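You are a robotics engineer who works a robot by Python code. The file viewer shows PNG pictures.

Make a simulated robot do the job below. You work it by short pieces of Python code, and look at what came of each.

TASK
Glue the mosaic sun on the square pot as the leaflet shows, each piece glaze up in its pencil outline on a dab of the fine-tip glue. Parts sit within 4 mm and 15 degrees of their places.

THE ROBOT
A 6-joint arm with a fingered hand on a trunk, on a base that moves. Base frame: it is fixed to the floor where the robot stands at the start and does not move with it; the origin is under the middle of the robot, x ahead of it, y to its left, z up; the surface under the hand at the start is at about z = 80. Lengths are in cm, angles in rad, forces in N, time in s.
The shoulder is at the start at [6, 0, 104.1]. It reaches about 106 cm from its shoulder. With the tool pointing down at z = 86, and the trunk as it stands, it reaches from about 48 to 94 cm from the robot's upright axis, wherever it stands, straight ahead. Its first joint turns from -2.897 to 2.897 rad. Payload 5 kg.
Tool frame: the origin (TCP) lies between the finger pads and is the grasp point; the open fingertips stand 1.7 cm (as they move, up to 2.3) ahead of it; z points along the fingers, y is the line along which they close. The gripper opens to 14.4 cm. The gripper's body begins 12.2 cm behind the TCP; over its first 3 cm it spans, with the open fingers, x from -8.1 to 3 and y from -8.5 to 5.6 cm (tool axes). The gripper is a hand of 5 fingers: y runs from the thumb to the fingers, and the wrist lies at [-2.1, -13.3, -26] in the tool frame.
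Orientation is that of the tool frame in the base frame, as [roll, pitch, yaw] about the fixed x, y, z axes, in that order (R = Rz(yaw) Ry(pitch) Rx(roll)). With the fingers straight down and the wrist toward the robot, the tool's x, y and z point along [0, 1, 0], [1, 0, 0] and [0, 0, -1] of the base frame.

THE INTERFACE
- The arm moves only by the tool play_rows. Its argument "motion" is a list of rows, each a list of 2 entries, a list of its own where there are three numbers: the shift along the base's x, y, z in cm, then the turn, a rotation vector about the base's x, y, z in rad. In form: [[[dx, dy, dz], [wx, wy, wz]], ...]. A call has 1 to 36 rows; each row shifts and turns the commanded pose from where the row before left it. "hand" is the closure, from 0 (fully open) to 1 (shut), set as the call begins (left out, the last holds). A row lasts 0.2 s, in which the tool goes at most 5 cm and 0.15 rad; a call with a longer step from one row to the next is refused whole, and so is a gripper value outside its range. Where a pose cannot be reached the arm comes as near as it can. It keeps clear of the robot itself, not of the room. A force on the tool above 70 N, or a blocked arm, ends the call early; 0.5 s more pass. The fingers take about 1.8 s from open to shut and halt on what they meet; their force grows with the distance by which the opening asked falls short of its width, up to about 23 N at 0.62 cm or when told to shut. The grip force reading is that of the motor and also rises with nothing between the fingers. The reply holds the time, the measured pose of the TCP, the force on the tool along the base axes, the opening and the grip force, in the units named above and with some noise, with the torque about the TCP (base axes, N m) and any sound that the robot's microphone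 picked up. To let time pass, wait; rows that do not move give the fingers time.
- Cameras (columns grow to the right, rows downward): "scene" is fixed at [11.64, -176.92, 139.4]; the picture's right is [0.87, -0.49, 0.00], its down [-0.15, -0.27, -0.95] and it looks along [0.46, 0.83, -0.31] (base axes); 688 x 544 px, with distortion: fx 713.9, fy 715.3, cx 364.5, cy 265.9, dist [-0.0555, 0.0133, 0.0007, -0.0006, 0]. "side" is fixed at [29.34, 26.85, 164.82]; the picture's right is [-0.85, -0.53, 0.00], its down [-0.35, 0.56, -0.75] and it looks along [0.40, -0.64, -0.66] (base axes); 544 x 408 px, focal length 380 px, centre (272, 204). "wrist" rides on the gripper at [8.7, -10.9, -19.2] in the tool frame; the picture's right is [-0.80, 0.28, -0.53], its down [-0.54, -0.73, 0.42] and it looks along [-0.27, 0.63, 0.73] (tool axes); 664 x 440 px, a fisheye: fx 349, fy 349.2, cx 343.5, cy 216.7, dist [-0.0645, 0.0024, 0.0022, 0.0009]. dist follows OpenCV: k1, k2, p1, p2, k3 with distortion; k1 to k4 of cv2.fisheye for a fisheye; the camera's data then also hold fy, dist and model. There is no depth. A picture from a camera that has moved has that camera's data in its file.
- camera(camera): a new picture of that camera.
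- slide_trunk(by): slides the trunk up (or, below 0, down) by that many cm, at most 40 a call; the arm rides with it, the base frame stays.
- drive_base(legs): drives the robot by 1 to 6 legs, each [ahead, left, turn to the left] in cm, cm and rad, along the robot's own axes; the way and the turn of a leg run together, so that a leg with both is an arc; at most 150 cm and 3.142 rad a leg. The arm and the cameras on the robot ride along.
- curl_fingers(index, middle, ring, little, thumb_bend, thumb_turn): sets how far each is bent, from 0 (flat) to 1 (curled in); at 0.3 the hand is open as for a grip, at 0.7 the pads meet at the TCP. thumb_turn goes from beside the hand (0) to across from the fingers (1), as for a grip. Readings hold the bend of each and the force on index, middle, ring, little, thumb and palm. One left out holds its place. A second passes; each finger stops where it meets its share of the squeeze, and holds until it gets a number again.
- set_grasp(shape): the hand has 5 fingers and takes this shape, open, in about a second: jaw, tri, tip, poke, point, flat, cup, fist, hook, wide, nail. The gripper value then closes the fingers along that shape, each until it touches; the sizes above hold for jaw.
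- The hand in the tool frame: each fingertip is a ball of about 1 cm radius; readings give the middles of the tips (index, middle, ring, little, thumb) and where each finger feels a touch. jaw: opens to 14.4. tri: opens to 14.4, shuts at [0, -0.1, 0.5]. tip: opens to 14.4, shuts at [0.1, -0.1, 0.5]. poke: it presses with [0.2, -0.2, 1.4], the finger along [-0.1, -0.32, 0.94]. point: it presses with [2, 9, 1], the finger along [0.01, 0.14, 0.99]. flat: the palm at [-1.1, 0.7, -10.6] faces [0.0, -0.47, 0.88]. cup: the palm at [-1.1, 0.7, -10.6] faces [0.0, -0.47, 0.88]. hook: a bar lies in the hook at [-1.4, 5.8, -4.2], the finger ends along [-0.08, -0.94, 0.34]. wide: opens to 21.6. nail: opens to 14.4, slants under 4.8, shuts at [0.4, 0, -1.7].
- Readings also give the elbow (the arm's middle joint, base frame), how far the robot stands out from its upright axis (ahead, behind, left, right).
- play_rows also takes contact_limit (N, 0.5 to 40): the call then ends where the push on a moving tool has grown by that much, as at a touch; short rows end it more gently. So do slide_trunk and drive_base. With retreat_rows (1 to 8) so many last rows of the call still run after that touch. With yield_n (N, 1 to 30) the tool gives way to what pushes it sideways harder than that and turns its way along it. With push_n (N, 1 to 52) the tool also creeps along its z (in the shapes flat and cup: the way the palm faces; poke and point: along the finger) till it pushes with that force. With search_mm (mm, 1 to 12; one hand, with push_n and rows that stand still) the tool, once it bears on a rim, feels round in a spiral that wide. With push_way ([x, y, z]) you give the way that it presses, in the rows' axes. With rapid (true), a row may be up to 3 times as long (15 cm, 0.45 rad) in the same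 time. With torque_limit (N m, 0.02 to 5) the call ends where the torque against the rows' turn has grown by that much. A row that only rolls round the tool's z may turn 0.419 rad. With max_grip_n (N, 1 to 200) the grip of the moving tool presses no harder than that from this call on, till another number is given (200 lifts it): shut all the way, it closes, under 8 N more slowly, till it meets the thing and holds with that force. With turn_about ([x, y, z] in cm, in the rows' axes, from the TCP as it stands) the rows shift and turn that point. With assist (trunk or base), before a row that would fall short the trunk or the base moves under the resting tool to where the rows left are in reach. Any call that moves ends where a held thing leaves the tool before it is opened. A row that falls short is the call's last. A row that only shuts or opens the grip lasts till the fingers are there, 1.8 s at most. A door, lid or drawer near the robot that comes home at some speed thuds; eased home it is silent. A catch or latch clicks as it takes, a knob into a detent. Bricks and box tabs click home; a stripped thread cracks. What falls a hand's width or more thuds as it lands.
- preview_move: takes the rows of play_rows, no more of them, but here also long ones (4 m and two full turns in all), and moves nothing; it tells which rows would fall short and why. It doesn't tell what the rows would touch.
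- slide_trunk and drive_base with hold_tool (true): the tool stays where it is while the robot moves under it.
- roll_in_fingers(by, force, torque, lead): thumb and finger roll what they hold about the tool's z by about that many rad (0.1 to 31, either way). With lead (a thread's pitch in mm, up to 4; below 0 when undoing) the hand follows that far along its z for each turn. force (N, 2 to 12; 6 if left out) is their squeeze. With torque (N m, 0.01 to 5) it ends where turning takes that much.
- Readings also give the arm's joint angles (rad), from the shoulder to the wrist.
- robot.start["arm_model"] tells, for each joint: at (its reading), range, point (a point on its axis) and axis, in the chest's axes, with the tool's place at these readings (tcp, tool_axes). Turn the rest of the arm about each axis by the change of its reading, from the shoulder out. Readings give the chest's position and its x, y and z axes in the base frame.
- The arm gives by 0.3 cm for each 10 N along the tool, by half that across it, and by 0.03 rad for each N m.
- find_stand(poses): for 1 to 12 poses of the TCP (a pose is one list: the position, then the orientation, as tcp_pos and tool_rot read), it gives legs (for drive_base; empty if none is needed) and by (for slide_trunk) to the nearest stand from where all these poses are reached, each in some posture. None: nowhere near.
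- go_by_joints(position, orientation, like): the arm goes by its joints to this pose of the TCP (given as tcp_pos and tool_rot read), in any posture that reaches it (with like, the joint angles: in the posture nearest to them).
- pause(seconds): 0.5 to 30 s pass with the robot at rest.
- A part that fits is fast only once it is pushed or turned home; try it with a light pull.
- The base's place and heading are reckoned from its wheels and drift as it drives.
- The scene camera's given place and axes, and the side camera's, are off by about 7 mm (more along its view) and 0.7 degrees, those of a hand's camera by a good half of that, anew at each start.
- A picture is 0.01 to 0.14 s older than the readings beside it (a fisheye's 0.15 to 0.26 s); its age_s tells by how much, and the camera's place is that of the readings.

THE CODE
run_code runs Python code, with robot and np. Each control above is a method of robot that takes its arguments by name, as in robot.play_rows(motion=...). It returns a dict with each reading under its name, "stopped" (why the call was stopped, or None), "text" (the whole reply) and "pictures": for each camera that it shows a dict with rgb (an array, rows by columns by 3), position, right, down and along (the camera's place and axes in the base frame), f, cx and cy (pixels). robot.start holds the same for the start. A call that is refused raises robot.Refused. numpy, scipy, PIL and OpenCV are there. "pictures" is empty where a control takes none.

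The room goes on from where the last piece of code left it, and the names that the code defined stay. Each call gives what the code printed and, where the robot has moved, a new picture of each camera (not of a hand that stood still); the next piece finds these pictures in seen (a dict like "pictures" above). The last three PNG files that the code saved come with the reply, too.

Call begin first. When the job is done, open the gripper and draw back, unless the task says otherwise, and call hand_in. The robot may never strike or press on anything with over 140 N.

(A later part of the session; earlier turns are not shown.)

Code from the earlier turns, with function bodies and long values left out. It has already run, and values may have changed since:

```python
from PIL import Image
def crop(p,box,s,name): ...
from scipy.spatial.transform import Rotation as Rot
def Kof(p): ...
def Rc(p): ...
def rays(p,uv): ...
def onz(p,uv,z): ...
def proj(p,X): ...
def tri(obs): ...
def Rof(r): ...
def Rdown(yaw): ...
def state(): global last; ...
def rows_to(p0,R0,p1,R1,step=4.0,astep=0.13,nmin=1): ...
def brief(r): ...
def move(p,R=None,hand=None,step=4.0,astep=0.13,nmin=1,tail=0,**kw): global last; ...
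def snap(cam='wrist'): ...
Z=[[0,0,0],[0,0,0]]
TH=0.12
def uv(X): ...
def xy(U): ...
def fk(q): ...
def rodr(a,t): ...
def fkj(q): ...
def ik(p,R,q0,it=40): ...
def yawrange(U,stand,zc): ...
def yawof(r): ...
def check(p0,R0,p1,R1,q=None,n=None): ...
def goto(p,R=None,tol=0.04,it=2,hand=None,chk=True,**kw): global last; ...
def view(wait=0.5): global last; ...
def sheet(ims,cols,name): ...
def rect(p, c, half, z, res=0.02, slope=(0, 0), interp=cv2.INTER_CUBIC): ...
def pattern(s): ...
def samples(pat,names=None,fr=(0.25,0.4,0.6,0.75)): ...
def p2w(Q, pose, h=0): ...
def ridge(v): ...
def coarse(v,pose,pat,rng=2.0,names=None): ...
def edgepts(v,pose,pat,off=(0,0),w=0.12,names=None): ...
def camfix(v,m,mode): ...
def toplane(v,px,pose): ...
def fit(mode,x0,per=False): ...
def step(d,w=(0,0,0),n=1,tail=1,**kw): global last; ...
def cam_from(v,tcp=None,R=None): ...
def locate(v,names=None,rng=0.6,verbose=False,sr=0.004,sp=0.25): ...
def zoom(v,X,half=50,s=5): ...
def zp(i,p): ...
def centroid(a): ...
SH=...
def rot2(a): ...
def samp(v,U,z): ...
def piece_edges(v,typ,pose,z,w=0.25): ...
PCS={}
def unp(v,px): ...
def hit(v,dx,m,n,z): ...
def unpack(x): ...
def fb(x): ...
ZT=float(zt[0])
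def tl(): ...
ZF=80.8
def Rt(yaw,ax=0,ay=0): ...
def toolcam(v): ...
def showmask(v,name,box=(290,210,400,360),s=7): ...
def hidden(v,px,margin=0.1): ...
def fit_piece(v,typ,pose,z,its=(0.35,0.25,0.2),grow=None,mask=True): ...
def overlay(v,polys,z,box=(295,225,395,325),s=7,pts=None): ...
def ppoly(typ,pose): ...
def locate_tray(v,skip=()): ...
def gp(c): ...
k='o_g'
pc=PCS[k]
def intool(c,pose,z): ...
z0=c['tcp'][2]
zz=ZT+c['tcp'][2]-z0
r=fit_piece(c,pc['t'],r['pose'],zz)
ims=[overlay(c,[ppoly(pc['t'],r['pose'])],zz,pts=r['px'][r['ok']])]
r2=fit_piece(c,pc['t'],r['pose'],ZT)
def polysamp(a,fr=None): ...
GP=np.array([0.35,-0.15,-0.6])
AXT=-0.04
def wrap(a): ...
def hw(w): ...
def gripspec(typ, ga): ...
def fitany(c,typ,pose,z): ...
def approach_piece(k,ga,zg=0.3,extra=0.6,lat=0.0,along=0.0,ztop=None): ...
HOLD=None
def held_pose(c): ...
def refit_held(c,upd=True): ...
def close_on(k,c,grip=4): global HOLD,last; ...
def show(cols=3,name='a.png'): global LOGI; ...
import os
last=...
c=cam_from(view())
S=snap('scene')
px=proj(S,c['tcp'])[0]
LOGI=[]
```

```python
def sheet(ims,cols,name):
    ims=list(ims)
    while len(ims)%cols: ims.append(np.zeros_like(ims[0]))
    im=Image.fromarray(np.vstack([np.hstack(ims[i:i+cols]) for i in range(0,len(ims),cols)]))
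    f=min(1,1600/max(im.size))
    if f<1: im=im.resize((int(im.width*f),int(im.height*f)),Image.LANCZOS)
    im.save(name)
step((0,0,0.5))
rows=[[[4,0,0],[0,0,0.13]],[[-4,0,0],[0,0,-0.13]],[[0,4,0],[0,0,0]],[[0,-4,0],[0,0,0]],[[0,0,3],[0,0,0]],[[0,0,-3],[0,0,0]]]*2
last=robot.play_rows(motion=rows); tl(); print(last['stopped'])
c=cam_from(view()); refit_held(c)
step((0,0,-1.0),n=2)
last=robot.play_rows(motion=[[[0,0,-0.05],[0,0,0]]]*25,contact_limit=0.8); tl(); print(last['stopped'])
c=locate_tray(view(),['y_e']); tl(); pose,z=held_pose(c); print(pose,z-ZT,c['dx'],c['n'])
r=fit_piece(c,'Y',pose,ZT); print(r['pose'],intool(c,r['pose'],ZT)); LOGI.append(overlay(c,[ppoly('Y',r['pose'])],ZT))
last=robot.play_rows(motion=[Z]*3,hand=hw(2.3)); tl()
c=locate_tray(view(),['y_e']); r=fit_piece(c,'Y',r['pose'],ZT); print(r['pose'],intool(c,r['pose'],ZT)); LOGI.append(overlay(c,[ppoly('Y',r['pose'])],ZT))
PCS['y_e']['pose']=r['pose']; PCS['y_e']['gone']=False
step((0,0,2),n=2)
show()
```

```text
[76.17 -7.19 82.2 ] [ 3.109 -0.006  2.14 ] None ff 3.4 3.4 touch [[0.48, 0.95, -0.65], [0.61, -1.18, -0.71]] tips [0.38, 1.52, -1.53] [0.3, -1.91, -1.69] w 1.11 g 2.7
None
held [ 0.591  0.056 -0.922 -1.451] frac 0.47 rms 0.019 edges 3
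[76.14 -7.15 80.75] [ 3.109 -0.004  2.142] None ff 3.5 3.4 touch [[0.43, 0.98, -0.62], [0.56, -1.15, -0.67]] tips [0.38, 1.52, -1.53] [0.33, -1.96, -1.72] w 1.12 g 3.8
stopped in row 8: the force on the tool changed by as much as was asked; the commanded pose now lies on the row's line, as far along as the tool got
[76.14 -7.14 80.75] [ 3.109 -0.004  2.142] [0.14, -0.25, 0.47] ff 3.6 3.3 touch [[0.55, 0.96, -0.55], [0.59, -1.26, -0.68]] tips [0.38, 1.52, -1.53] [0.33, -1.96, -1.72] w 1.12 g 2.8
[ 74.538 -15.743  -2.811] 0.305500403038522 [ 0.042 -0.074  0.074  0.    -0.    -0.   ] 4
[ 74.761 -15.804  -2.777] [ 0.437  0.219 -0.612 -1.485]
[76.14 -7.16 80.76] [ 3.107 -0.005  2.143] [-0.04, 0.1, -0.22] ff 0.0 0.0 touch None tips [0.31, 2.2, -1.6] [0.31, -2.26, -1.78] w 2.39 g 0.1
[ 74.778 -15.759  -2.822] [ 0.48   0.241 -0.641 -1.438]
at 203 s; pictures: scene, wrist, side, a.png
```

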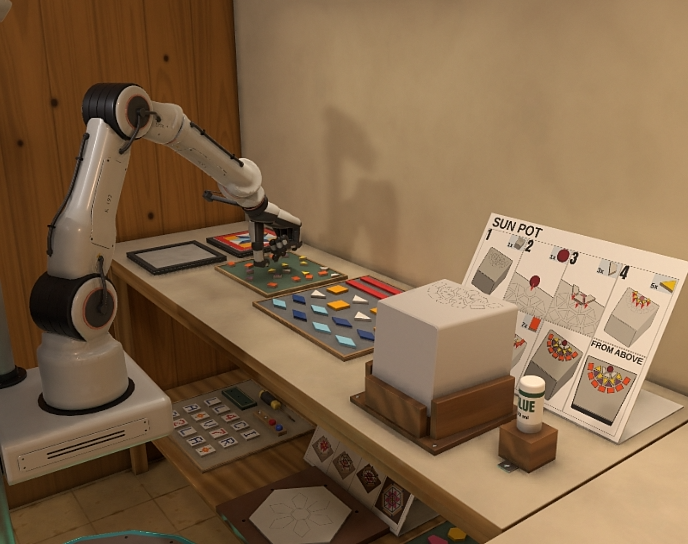

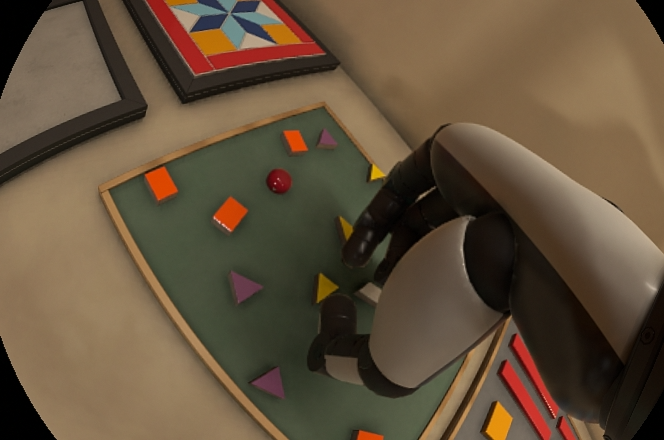

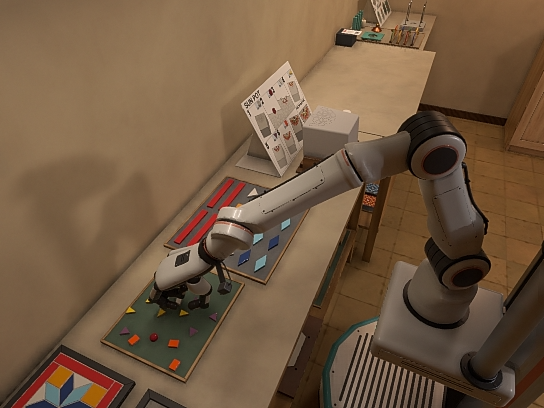

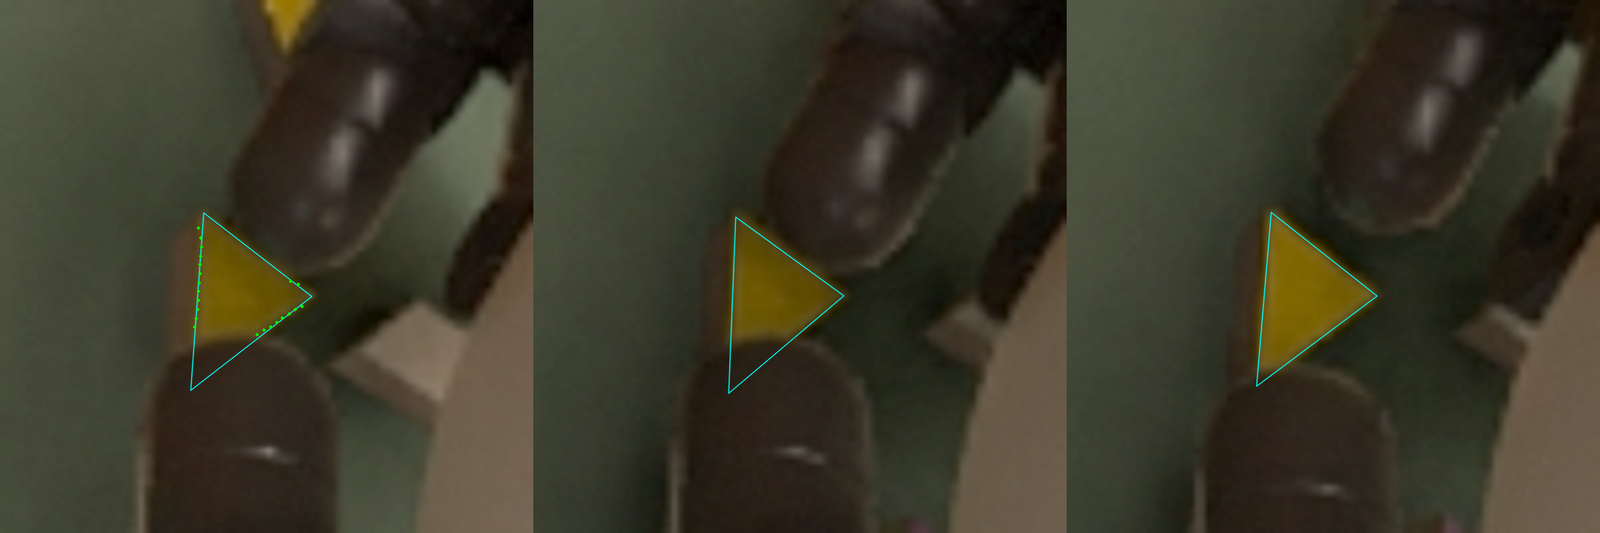

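```python
def shake():
    global last
    step((0,0,0.5))
    rows=[[[4,0,0],[0,0,0.13]],[[-4,0,0],[0,0,-0.13]],[[0,4,0],[0,0,0]],[[0,-4,0],[0,0,0]],[[0,0,3],[0,0,0]],[[0,0,-3],[0,0,0]]]*2
    last=robot.play_rows(motion=rows); last=robot.pause(seconds=3); tl(); print(last['stopped'])
    c=cam_from(view()); refit_held(c); step((0,0,-0.5))
def putdown():
    global last,HOLD
    k=HOLD['k']; pc=PCS[k]
    c=cam_from(view()); pose,z=held_pose(c); step((0,0,ZT+0.6-z),n=2)
    last=robot.play_rows(motion=[[[0,0,-0.05],[0,0,0]]]*25,contact_limit=0.8); tl()
    c=locate_tray(view(),[k]); pose,z=held_pose(c); r=fitany(c,pc['t'],pose,ZT); print('hang',round(z-ZT,3),'touch pose',None if r is None else (r['pose'],intool(c,r['pose'],ZT)))
    if r is not None: pose=r['pose']
    last=robot.play_rows(motion=[Z]*3,hand=hw(last['width']+1.0))
    c=locate_tray(view(),[k]); r=fitany(c,pc['t'],pose,ZT); print('landed',r['pose'],r['pose']-pose); LOGI.append(overlay(c,[ppoly(pc['t'],r['pose'])],ZT))
    pc['pose']=r['pose']; pc['gone']=False; HOLD=None; step((0,0,2),n=2)
c=approach_piece('y_e',np.pi,zg=0.25); close_on('y_e',c,grip=2); shake(); putdown(); show()
```

```text
approach y_e it 1 err [0.011 0.006 0.031] frac 0.94 n 5
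before [ 0.351  0.232 -1.011 -1.565]
[76.01 -7.07 80.37] [ 3.104 -0.005  2.018] [0.11, -0.05, 0.44] ff 1.3 1.8 touch [[0.42, 0.95, -1.13], [0.35, -1.23, -1.14]] tips [0.41, 1.66, -1.6] [0.31, -1.97, -1.81] w 1.55 g 1.9
held [ 0.435  0.183 -1.013 -1.54 ] frac 0.49 rms 0.008 edges 3
[76.09 -7.01 81.13] [ 3.104 -0.005  2.018] None ff 0.1 0.0 touch None tips [0.53, 0.93, -1.53] [0.29, -1.41, -1.7] w 0.18 g 0.1
no fit
[76.1  -7.07 81.85] [ 3.102 -0.005  2.021] [-0.08, 0.01, -0.13] ff 0.0 0.0 touch None tips [0.48, 0.63, -1.5] [0.33, -1.1, -1.81] w 0.0 g 2.0
None
no fit
[76.22 -7.03 81.08] [ 3.102 -0.005  2.021] None ff 0.0 0.0 touch None tips [0.46, 0.59, -1.59] [0.25, -1.27, -1.82] w 0.0 g 2.8
hang 0.672 touch pose None
landed [ 74.838 -15.624  -2.916] [ 0.002  0.132 -0.074]
at 224 s; pictures: scene, wrist, side, a.png
```

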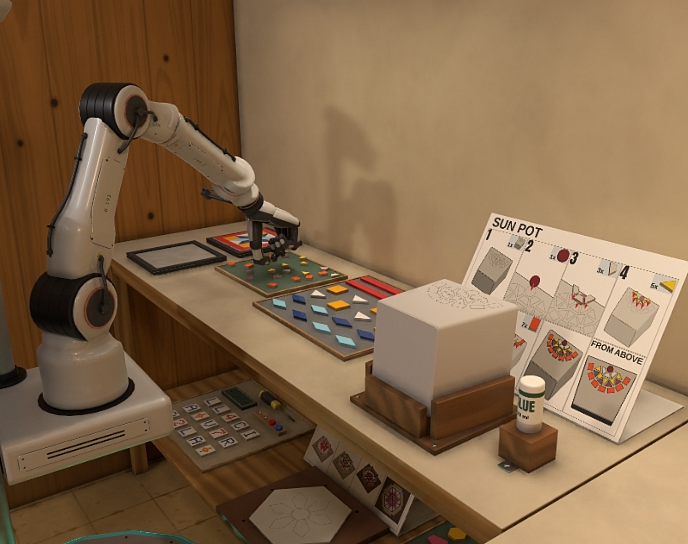

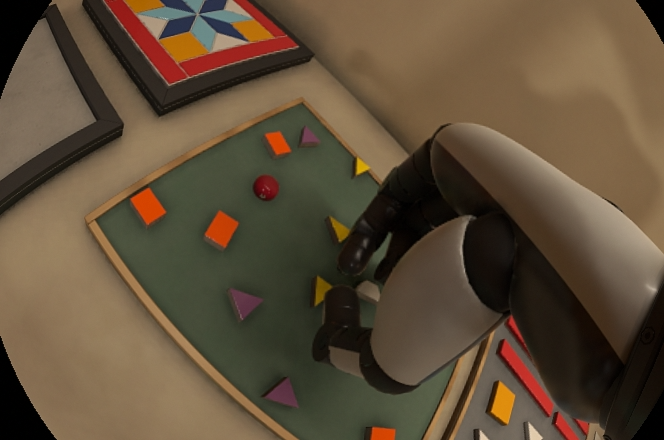

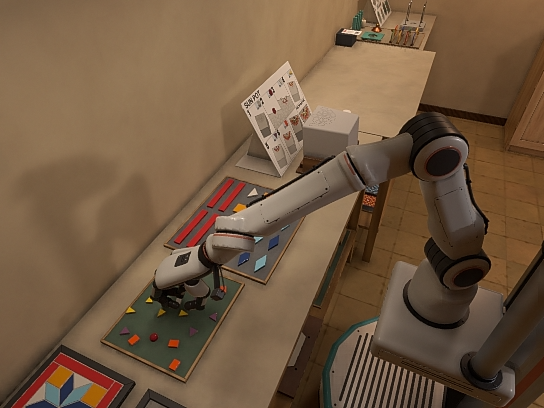

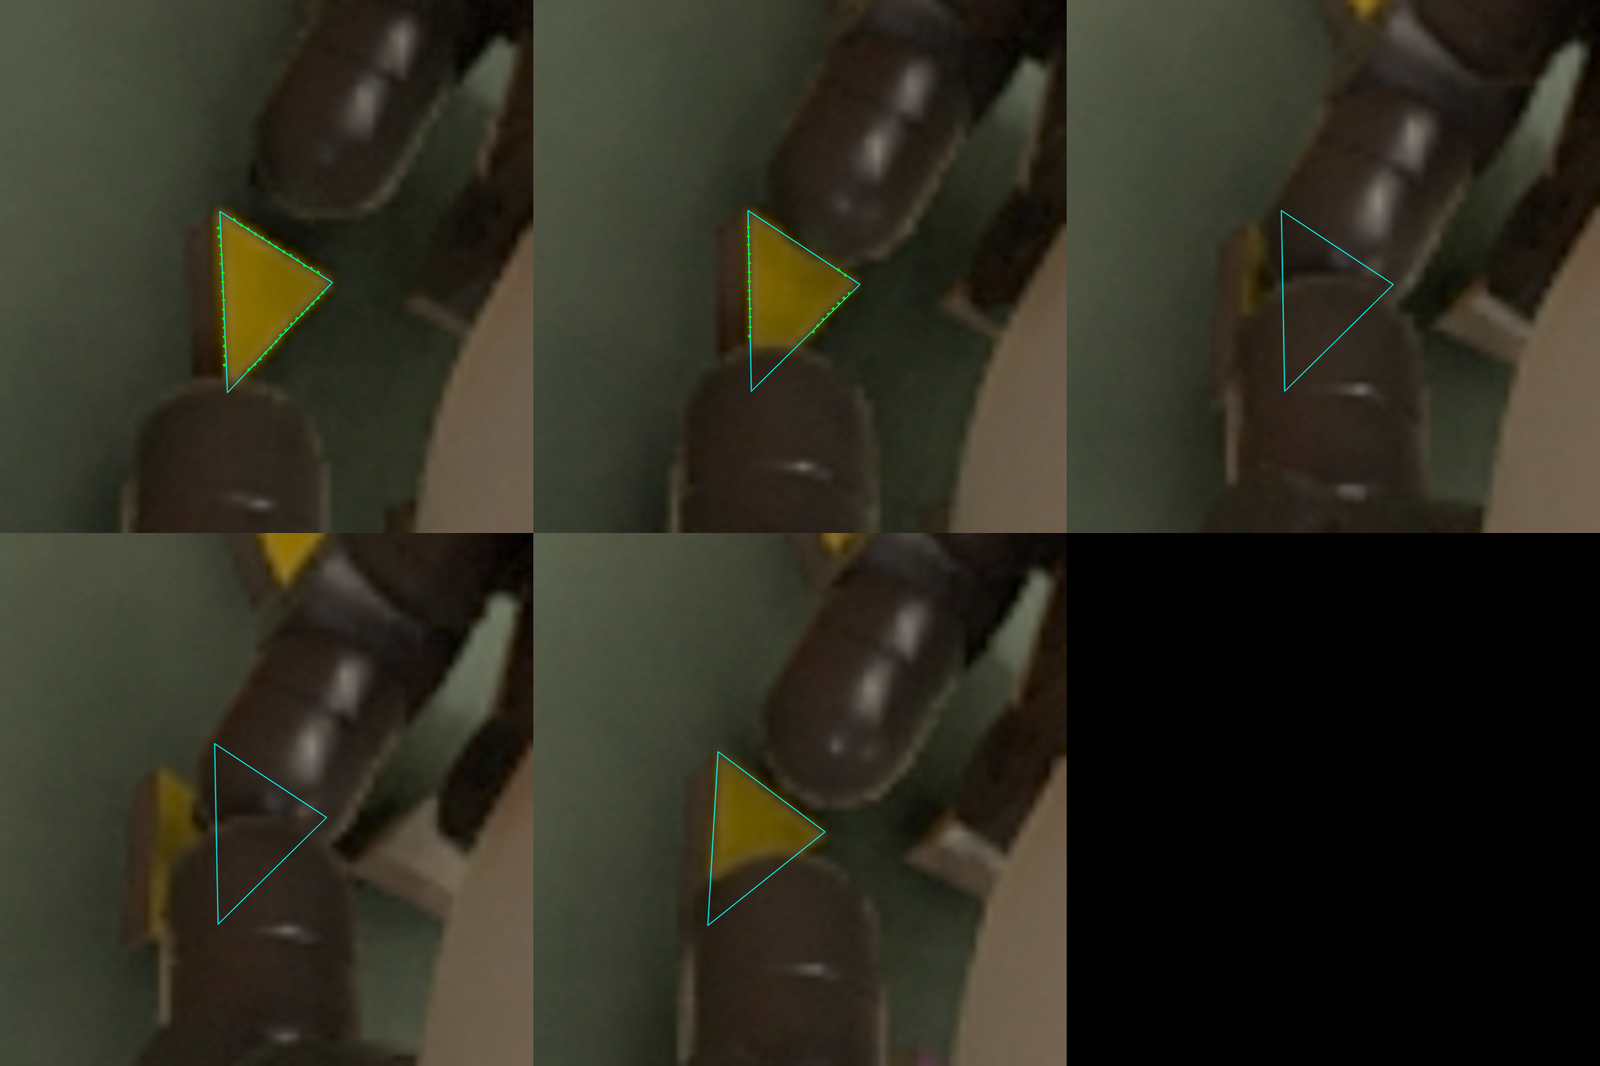

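```python
def holding(): return last['finger forces'][0]>0.6 and last['finger forces'][4]>0.6 and last['width']>0.35
def close_on(k,c,grip=4,push=None,lift=1.2):
    global last,HOLD
    pc=PCS[k]; it=intool(c,pc['pose'],ZT); HOLD=dict(k=k,t=pc['t'],p=it[:3],a=it[3]); print('before',it)
    kw={} if push is None else dict(push_n=push)
    last=robot.play_rows(motion=[Z]*3,hand=1.0,max_grip_n=grip,**kw); tl()
    c=locate_tray(view(),[k]); refit_held(c)
    step((0,0,0.4),n=6,tail=0); tl()
    if holding(): step((0,0,lift-0.4),n=2); tl()
    if not holding():
        print('LOST'); last=robot.play_rows(motion=[Z]*3,hand=hw(2.8)); step((0,0,1.0),n=2); c=locate_tray(view(),[k]); r=fitany(c,pc['t'],pc['pose'],ZT)
        LOGI.append(overlay(c,[ppoly(pc['t'],pc['pose'])],ZT))
        if r is not None: pc['pose']=r['pose']
        HOLD=None; return False
    c=cam_from(view()); refit_held(c); pc['gone']=True; return True
c=approach_piece('y_e',np.pi,zg=0.42)
if close_on('y_e',c,grip=4): shake(); putdown()
show()
```

```text
approach y_e it 3 err [-0.044  0.021  0.037] frac 0.91 n 6
before [ 0.384  0.179 -0.85  -1.567]
[76.16 -6.93 80.71] [ 3.108 -0.001  1.922] [0.09, -0.09, 0.62] ff 3.2 2.6 touch [[0.18, 0.93, -0.86], [0.62, -1.21, -0.83]] tips [0.39, 1.64, -1.57] [0.26, -1.85, -1.86] w 1.44 g 4.0
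held [ 0.491  0.182 -0.85  -1.491] frac 0.47 rms 0.012 edges 3
[76.32 -7.02 80.89] [ 3.108 -0.001  1.922] None ff 2.9 2.6 touch [[0.41, 0.92, -0.71], [0.68, -1.17, -0.83]] tips [0.39, 1.64, -1.57] [0.26, -1.85, -1.86] w 1.31 g 3.6
[76.29 -6.83 81.89] [ 3.104 -0.001  1.925] None ff 3.0 2.7 touch [[0.41, 0.85, -0.75], [0.71, -1.2, -0.78]] tips [0.39, 1.64, -1.57] [0.26, -1.85, -1.86] w 1.31 g 4.2
held [ 0.544  0.138 -0.851 -1.428] frac 0.49 rms 0.027 edges 3
[76.06 -6.9  82.34] [3.105 0.    1.926] [-0.24, -0.06, 0.05] ff 2.7 2.6 touch [[0.59, 1.02, -0.6], [0.67, -1.19, -0.69]] tips [0.39, 1.64, -1.57] [0.26, -1.85, -1.86] w 1.28 g 4.2
None
held [ 0.561  0.08  -0.853 -1.479] frac 0.45 rms 0.02 edges 3
[76.24 -6.79 80.67] [3.105 0.    1.926] None ff 3.4 3.2 touch [[0.48, 0.94, -0.73], [0.73, -1.15, -0.82]] tips [0.39, 1.64, -1.57] [0.26, -1.85, -1.86] w 1.29 g 4.3
hang 0.124 touch pose (array([ 74.852, -15.473,  -3.021]), array([ 0.523,  0.198, -0.724, -1.458]))
landed [ 74.864 -15.452  -3.037] [ 0.012  0.021 -0.016]
at 249 s; pictures: scene, wrist, side, a.png
```

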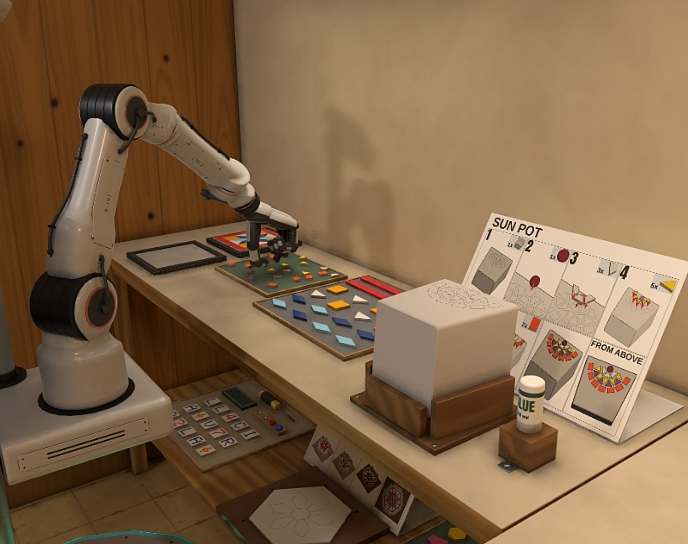

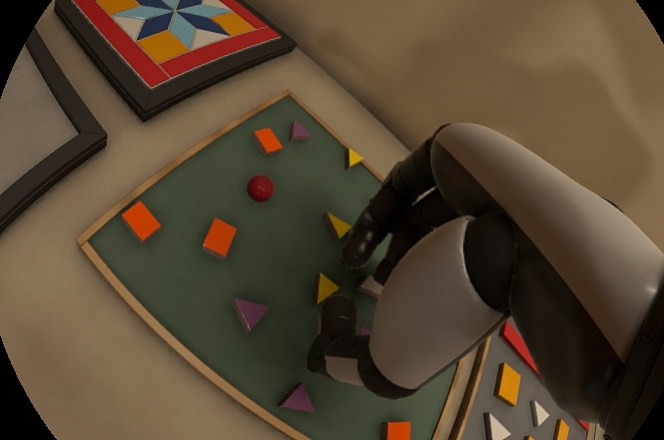

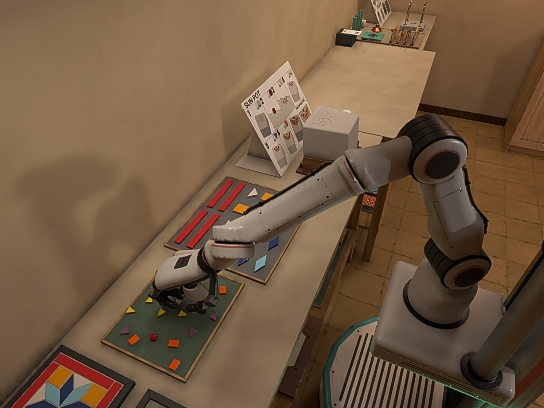

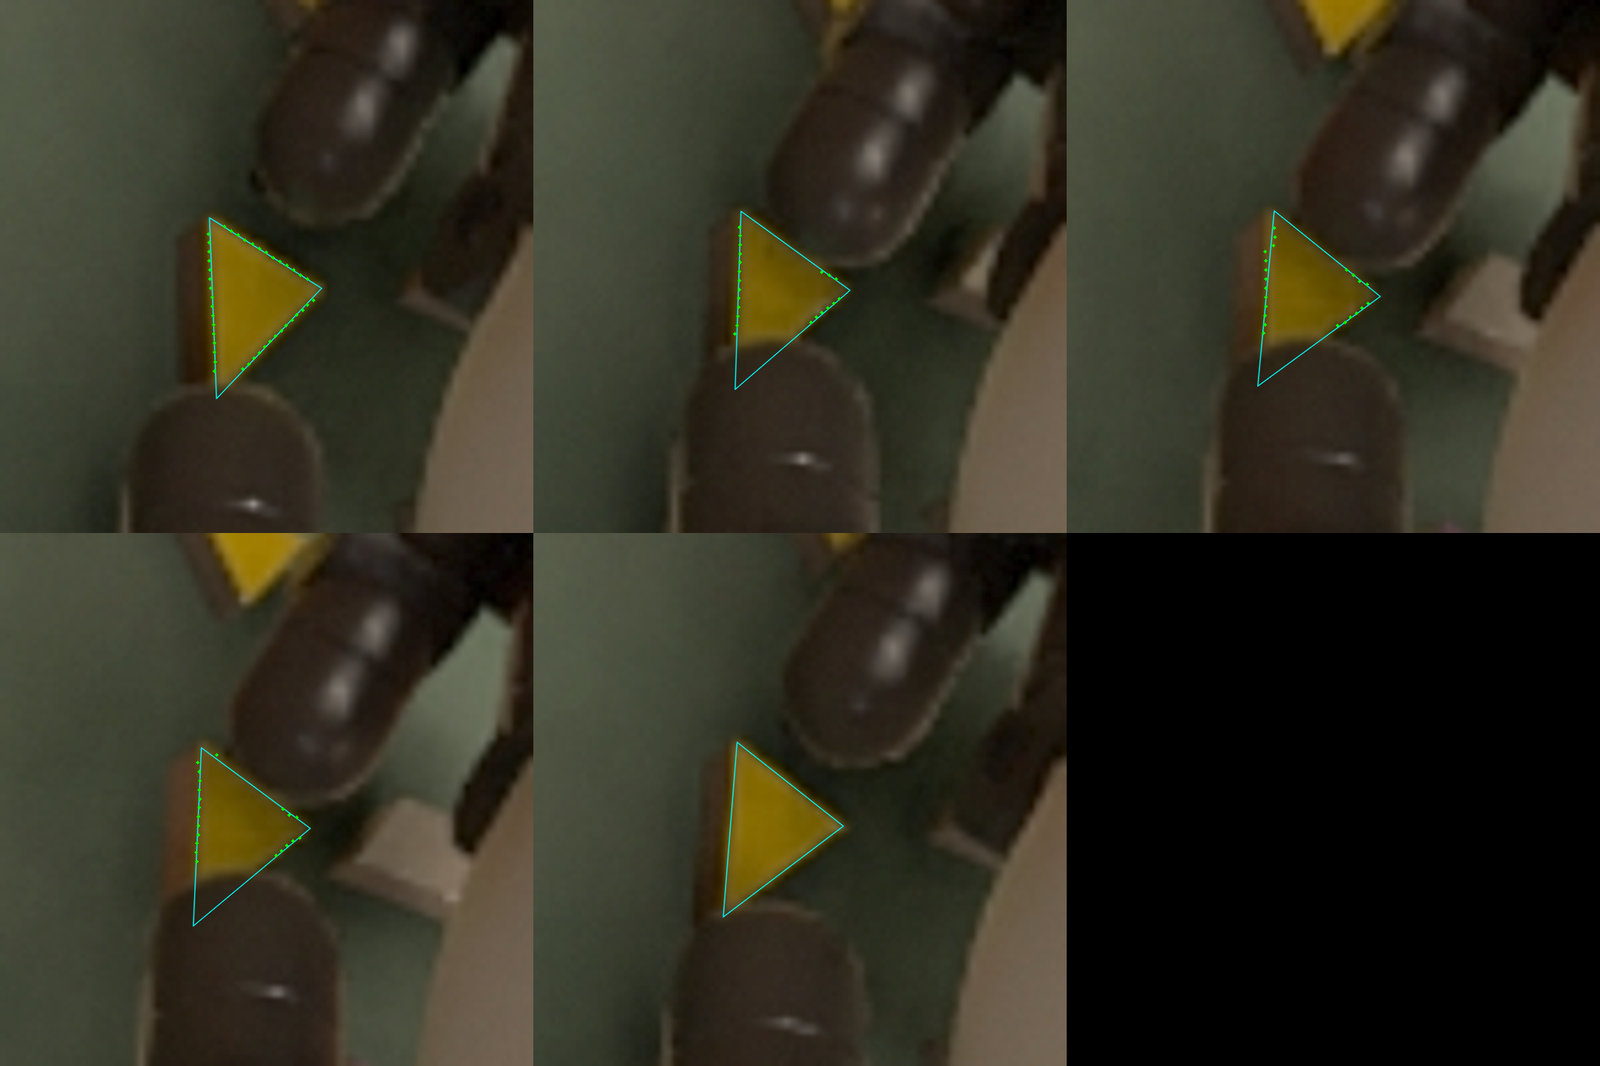

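```python
def longhold(n=3):
    global last
    for i in range(n):
        last=robot.play_rows(motion=[[[1.5,0,0.5],[0,0,0.1]]]*3+[[[-1.5,0,-0.5],[0,0,-0.1]]]*3); last=robot.pause(seconds=8); tl()
        if not holding(): print('LOST in hold'); return False
        refit_held(cam_from(view())); LOGI.pop()
    return True
def gripspec(typ,ga):
    d=np.array([np.cos(ga),np.sin(ga)]); a=SH[typ]@d; L=a.max()-a.min()
    if typ in 'YP':
        i=np.abs(a).argmax(); ap=SH[typ][i]; bm=(SH[typ].sum(0)-ap)/2; return (ap+bm)/2,L
    return np.array([SH[typ][:,0].max()+SH[typ][:,0].min(),0])/2,L
c=approach_piece('y_e',np.pi-0.11,zg=0.42,lat=0.03)
if close_on('y_e',c,grip=4) and longhold(): putdown()
c=approach_piece('y_c',0-0.0,zg=0.42)
if close_on('y_c',c,grip=4) and longhold(): putdown()
show(4)
```

```text
approach y_e it 2 err [-0.051 -0.01   0.038] frac 0.87 n 6
before [ 0.353  0.16  -0.85  -1.675]
[76.13 -6.61 80.56] [3.103 0.001 1.689] [-0.08, 0.14, 0.51] ff 3.2 3.1 touch [[-0.17, 0.96, -0.84], [0.24, -1.39, -0.82]] tips [0.46, 1.57, -1.64] [0.32, -2.14, -1.85] w 1.39 g 4.3
held [ 0.317  0.114 -0.852 -1.625] frac 0.53 rms 0.012 edges 3
[76.02 -6.76 80.89] [3.103 0.001 1.689] None ff 2.8 3.0 touch [[-0.22, 0.91, -0.7], [0.23, -1.3, -0.84]] tips [0.42, 1.6, -1.47] [0.32, -2.14, -1.85] w 1.38 g 4.0
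[76.05 -6.77 81.82] [3.103 0.001 1.689] None ff 2.9 2.9 touch [[-0.21, 0.93, -0.69], [0.17, -1.27, -0.76]] tips [0.42, 1.6, -1.47] [0.32, -2.14, -1.85] w 1.38 g 3.5
held [ 0.328  0.109 -0.852 -1.629] frac 0.51 rms 0.015 edges 3
[80.12 -6.7  83.28] [3.115 0.006 1.964] [0.08, 0.03, -0.11] ff 0.0 0.0 touch None tips [0.47, 0.54, -1.61] [0.32, -1.09, -1.8] w 0.05 g 4.6
LOST in hold
approach y_c it 4 err [ 0.042  0.003 -0.057] frac 0.66 n 5
before [ 0.306 -0.495 -0.783  1.562]
[81.26 -3.26 80.71] [ 3.097 -0.004 -3.105] [-0.22, -0.11, 1.33] ff 3.4 3.5 touch [[0.35, 0.97, -0.88], [0.37, -1.24, -0.78]] tips [0.38, 1.55, -1.62] [0.37, -1.91, -1.82] w 1.25 g 3.5
held [ 0.408 -0.441 -0.781  1.488] frac 0.38 rms 0.019 edges 2
[81.29 -3.25 81.09] [ 3.097 -0.003 -3.105] None ff 2.6 2.3 touch [[0.58, 1.02, -0.56], [0.55, -1.23, -0.75]] tips [0.34, 1.65, -1.49] [0.37, -1.91, -1.82] w 1.27 g 2.8
[81.29 -3.33 81.83] [ 3.097 -0.004 -3.105] None ff 2.5 2.4 touch [[0.67, 1.0, -0.55], [0.48, -1.21, -0.69]] tips [0.34, 1.65, -1.49] [0.37, -1.91, -1.82] w 1.27 g 3.1
held [ 0.403 -0.383 -0.778  1.379] frac 0.36 rms 0.024 edges 2
[85.58 -3.22 83.26] [ 3.104 -0.002 -2.829] [-0.02, -0.03, 0.07] ff 2.8 2.7 touch [[0.63, 0.86, -0.58], [0.73, -1.27, -0.71]] tips [0.37, 1.48, -1.51] [0.33, -1.92, -1.74] w 1.14 g 3.0
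held [ 0.436 -0.519 -0.783  1.44 ] frac 0.34 rms 0.016 edges 2
[85.58 -3.22 83.26] [ 3.104 -0.002 -2.829] [-0.08, 0.01, 0.07] ff 2.9 2.7 touch [[0.62, 0.82, -0.53], [0.68, -1.22, -0.68]] tips [0.37, 1.48, -1.51] [0.33, -1.92, -1.74] w 1.14 g 2.5
held [ 0.411 -0.526 -0.783  1.397] frac 0.34 rms 0.027 edges 2
[85.58 -3.22 83.26] [ 3.104 -0.002 -2.829] [-0.12, -0.09, -0.05] ff 2.7 2.8 touch [[0.52, 0.93, -0.64], [0.7, -1.17, -0.69]] tips [0.37, 1.48, -1.51] [0.33, -1.92, -1.74] w 1.14 g 2.7
held [ 0.418 -0.51  -0.783  1.416] frac 0.3 rms 0.014 edges 2
[85.43 -3.26 81.09] [ 3.104 -0.001 -2.829] None ff 3.1 3.7 touch [[0.62, 1.01, -0.6], [0.65, -1.4, -0.74]] tips [0.46, 1.57, -1.5] [0.33, -1.92, -1.74] w 1.14 g 3.8
hang 0.417 touch pose (array([ 84.234, -13.814,   1.902]), array([ 0.293, -0.133, -0.352,  1.432]))
landed [ 84.073 -14.127   1.925] [-0.161 -0.313  0.023]
at 317 s; pictures: scene, wrist, side, a.png
```

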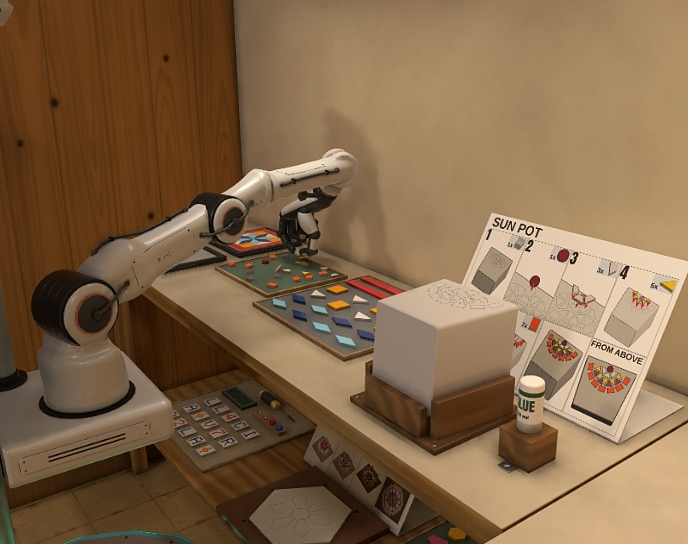

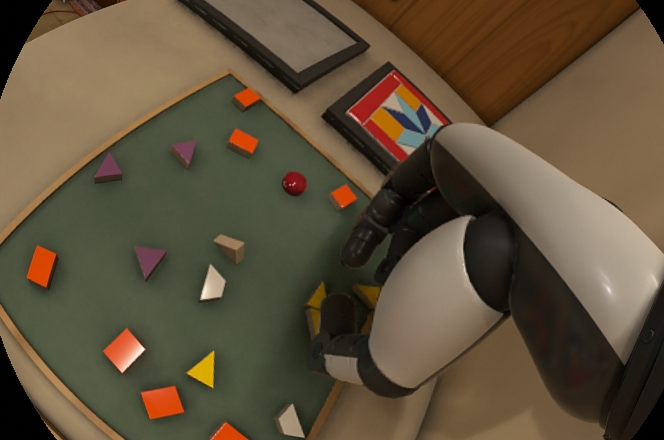

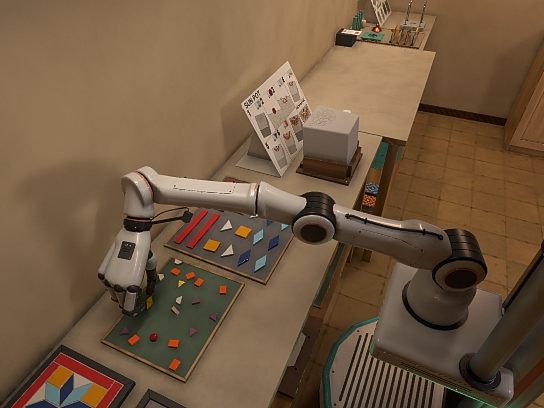

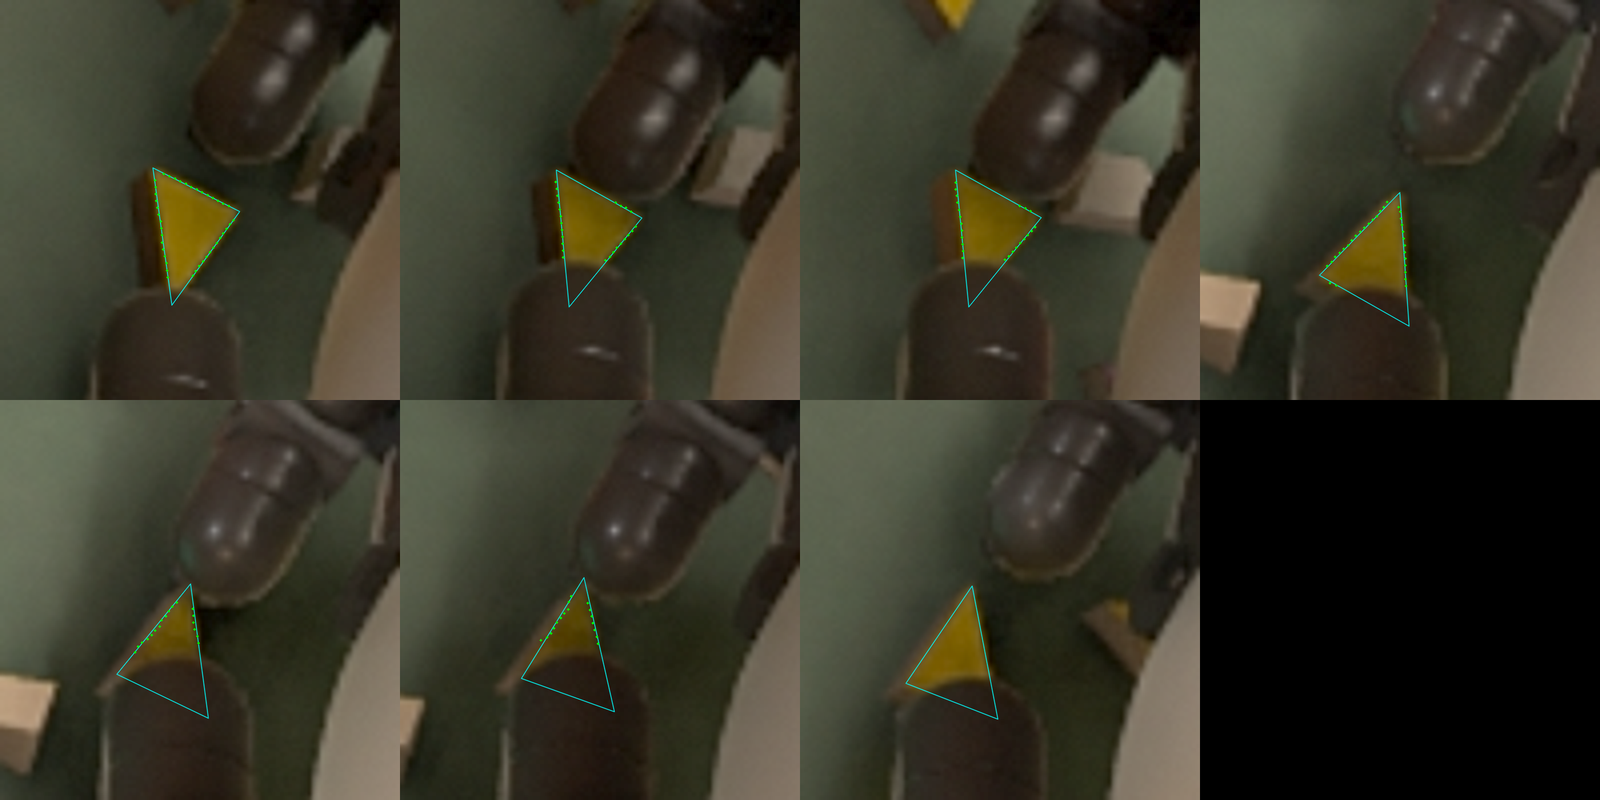

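```python
step((0,0,2),n=2)
vs=[]
for U,yaw in [((80,-20,86),60),((84,-24,85),15),((74,-21,84),5)]:
    goto(xy(U),Rdown(np.radians(yaw)),it=0); vs.append(locate_tray(view(),['y_e','y_c','y_b']))
sheet([rect(v,(81.5,-15),(7.5,6),ZT,0.025) for v in vs],3,'a.png')
```

```text
at 321 s; pictures: scene, wrist, side, a.png
```

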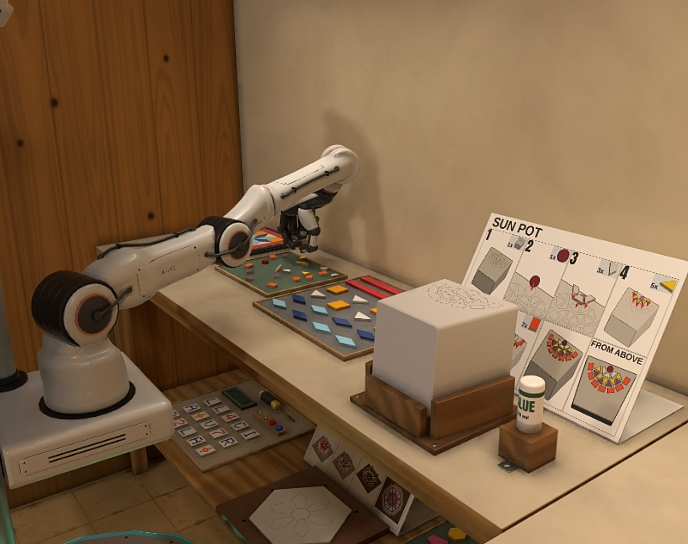

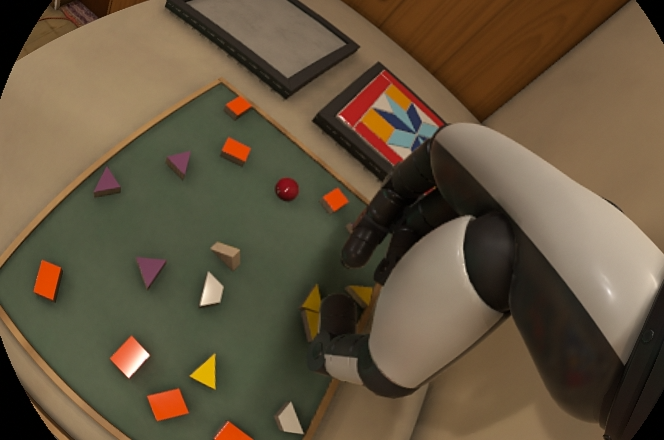

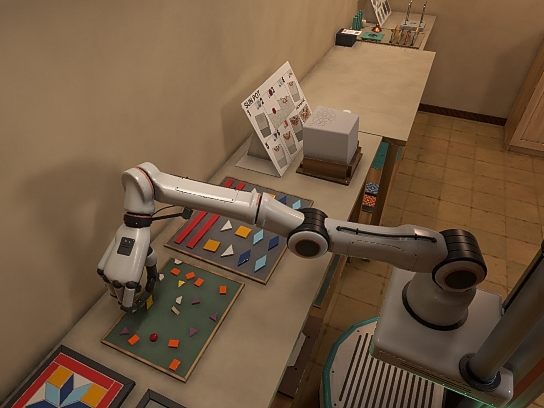

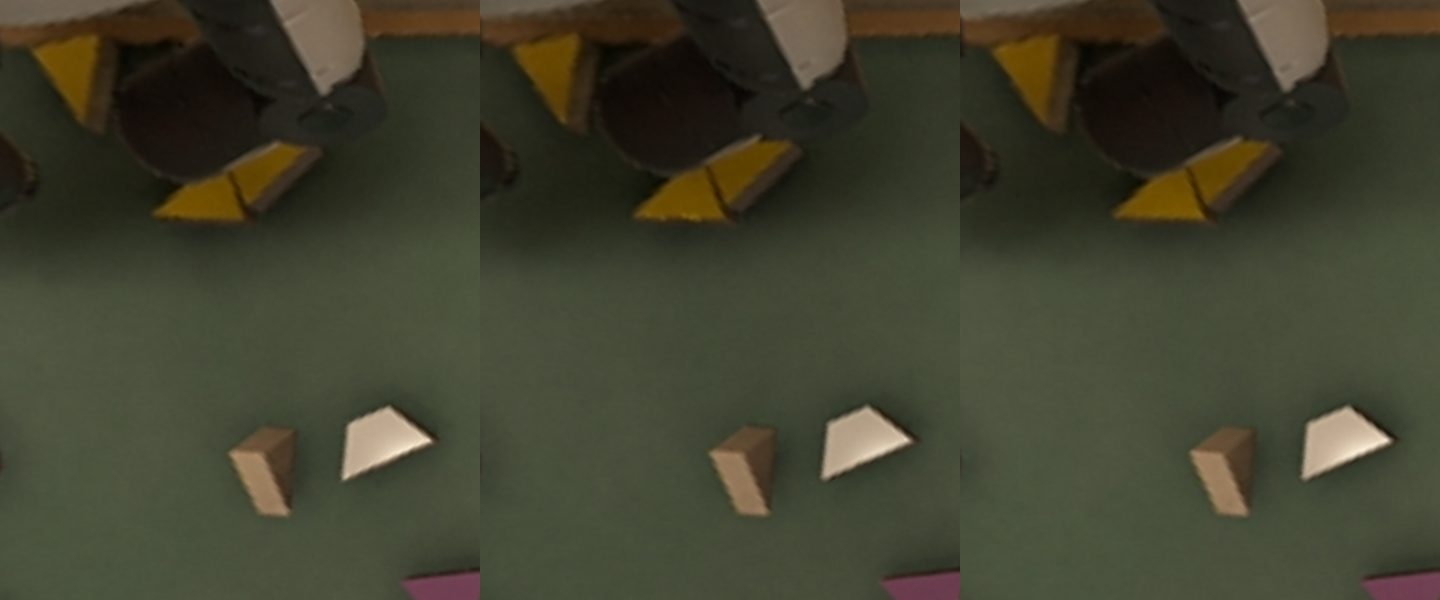

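```python
print(last['text'])
last=robot.play_rows(motion=[[[-1,0,0],[0,0,-0.03]]]*3); print(last['text'])
```

```text
clock: 321.4
tcp_pos: [85.48, -3.53, 84.14]
tool_rot: [3.104, -0.011, -2.859]
force: [1.0, 0.7, 0.2]
mean force: [0.26, -0.05, -0.11]
ft_torque: [-0.03, 0.0, 0.03]
width: 2.26
finger_force: 0.0
shape: nail
bend: [0.72, 0.93, 0.95, 0.96, 0.49, 1.0]
finger forces: [0.0, 0.0, 0.0, 0.0, 0.0, 0.0]
fingertips: [[0.32, 2.2, -1.62], [-1.16, -0.57, -6.74], [-3.49, -1.06, -7.85], [-5.19, -1.19, -8.78], [0.3, -2.29, -1.8]]
joint angles: [-0.298, 1.344, 0.0, 0.049, 0.019, 2.0, -2.012]
elbow: [55.31, -32.8, 98.69]
trunk travel left (down, up): [-35.6, 23.4]
robot x, y, heading: [17.29, -47.83, 0.119]
stands out: [83.8, 31.9, 43.6, 31.9]
chest position: [17.15, -47.54, 94.46]
chest axes: [[0.9931, 0.1173, -0.0019], [-0.1173, 0.9931, -0.0013], [0.0017, 0.0015, 1.0]]
clock: 322.0
tcp_pos: [85.44, -3.53, 84.11]
tool_rot: [3.102, -0.011, -2.859]
force: [0.1, -0.4, 0.4]
ft_torque: [0.01, -0.04, 0.02]
width: 2.26
finger_force: 0.1
shape: nail
bend: [0.72, 0.93, 0.95, 0.96, 0.49, 1.0]
finger forces: [0.0, 0.0, 0.0, 0.0, 0.0, 0.0]
fingertips: [[0.32, 2.2, -1.62], [-1.16, -0.57, -6.74], [-3.49, -1.06, -7.85], [-5.19, -1.19, -8.78], [0.3, -2.29, -1.8]]
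joint angles: [-0.298, 1.354, 0.0, 0.028, 0.016, 2.009, -2.012]
elbow: [55.5, -32.98, 98.36]
out of reach, approached as far as the arm can: row 1 (row 1: joint 3 at its end (1 is at the shoulder); short by 1.0 cm and 0.035 rad)
joints allow a turn about the tool's z of: [0.0, 0.0]
trunk travel left (down, up): [-35.6, 23.4]
robot x, y, heading: [17.29, -47.83, 0.119]
stands out: [83.8, 31.9, 43.6, 31.9]
chest position: [17.16, -47.54, 94.46]
chest axes: [[0.9931, 0.1173, -0.0019], [-0.1173, 0.9931, -0.0013], [0.0017, 0.0015, 1.0]]
at 322 s; pictures: scene, wrist, side
```

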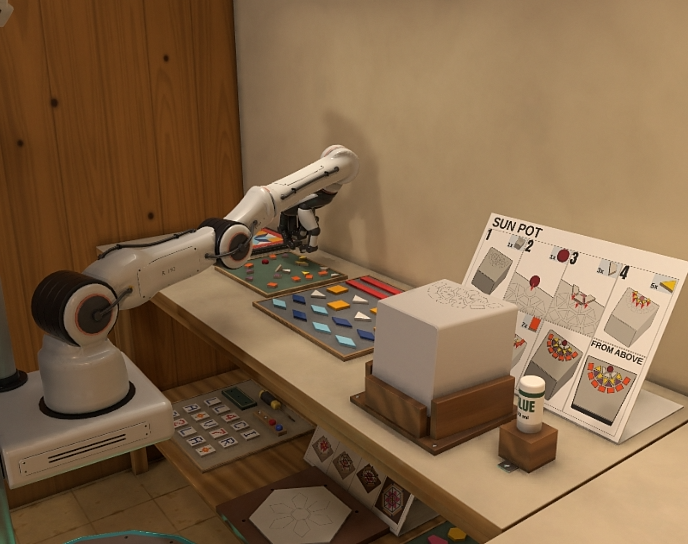

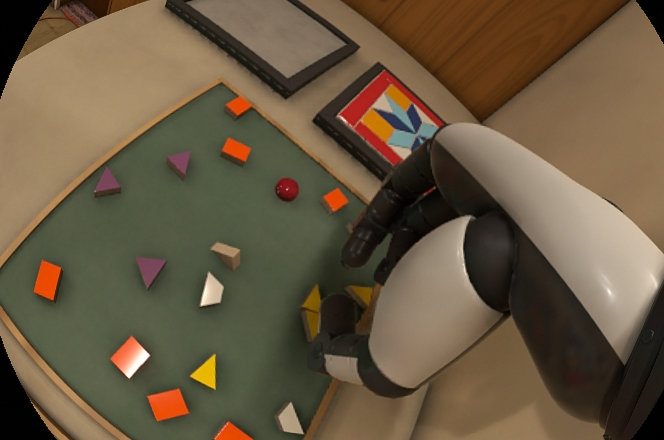

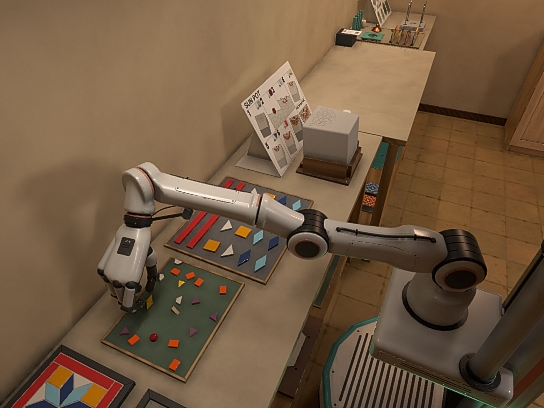

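```python
last=robot.slide_trunk(by=12); brief(last)
p=np.array(last['tcp_pos'])+[-9,-3,0]; R=Rof(last)
C=np.array(last['chest axes']).T; q,e=ik(C.T@(p-last['chest position']),C.T@R,[-0.3,0.8,0,1.1,0.1,1.3,-2.0]); print(q,e)
last=robot.go_by_joints(position=p.tolist(),orientation=list(last['tool_rot']),like=q.tolist()); print(last['text'])
```

```text
t 324.1 p [85.29 -3.59 96.09] rot [ 3.104 -0.011 -2.859] F [0.3, 0.5, 0.1] w 2.26 gf 0.1 stop None
[-0.312  0.682  0.     1.219  0.305  1.461 -2.09 ] 0.008623024669484527
clock: 327.2
tcp_pos: [76.31, -6.62, 96.1]
tool_rot: [3.103, -0.01, -2.859]
force: [-0.1, 0.4, 0.5]
ft_torque: [0.02, 0.0, 0.0]
width: 2.26
finger_force: 0.1
shape: nail
bend: [0.72, 0.93, 0.95, 0.96, 0.49, 1.0]
finger forces: [0.0, 0.0, 0.0, 0.0, 0.1, 0.0]
fingertips: [[0.32, 2.2, -1.62], [-1.16, -0.57, -6.74], [-3.49, -1.06, -7.85], [-5.19, -1.19, -8.78], [0.3, -2.29, -1.8]]
joint angles: [-0.312, 0.688, 0.0, 1.218, 0.307, 1.457, -2.091]
elbow: [45.9, -36.5, 131.65]
trunk travel left (down, up): [-47.6, 11.4]
robot x, y, heading: [17.29, -47.83, 0.119]
stands out: [74.6, 31.9, 41.7, 31.9]
chest position: [17.07, -47.59, 106.63]
chest axes: [[0.9931, 0.1173, -0.0014], [-0.1173, 0.9931, -0.0011], [0.0013, 0.0013, 1.0]]
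at 327 s; pictures: scene, wrist, side
```

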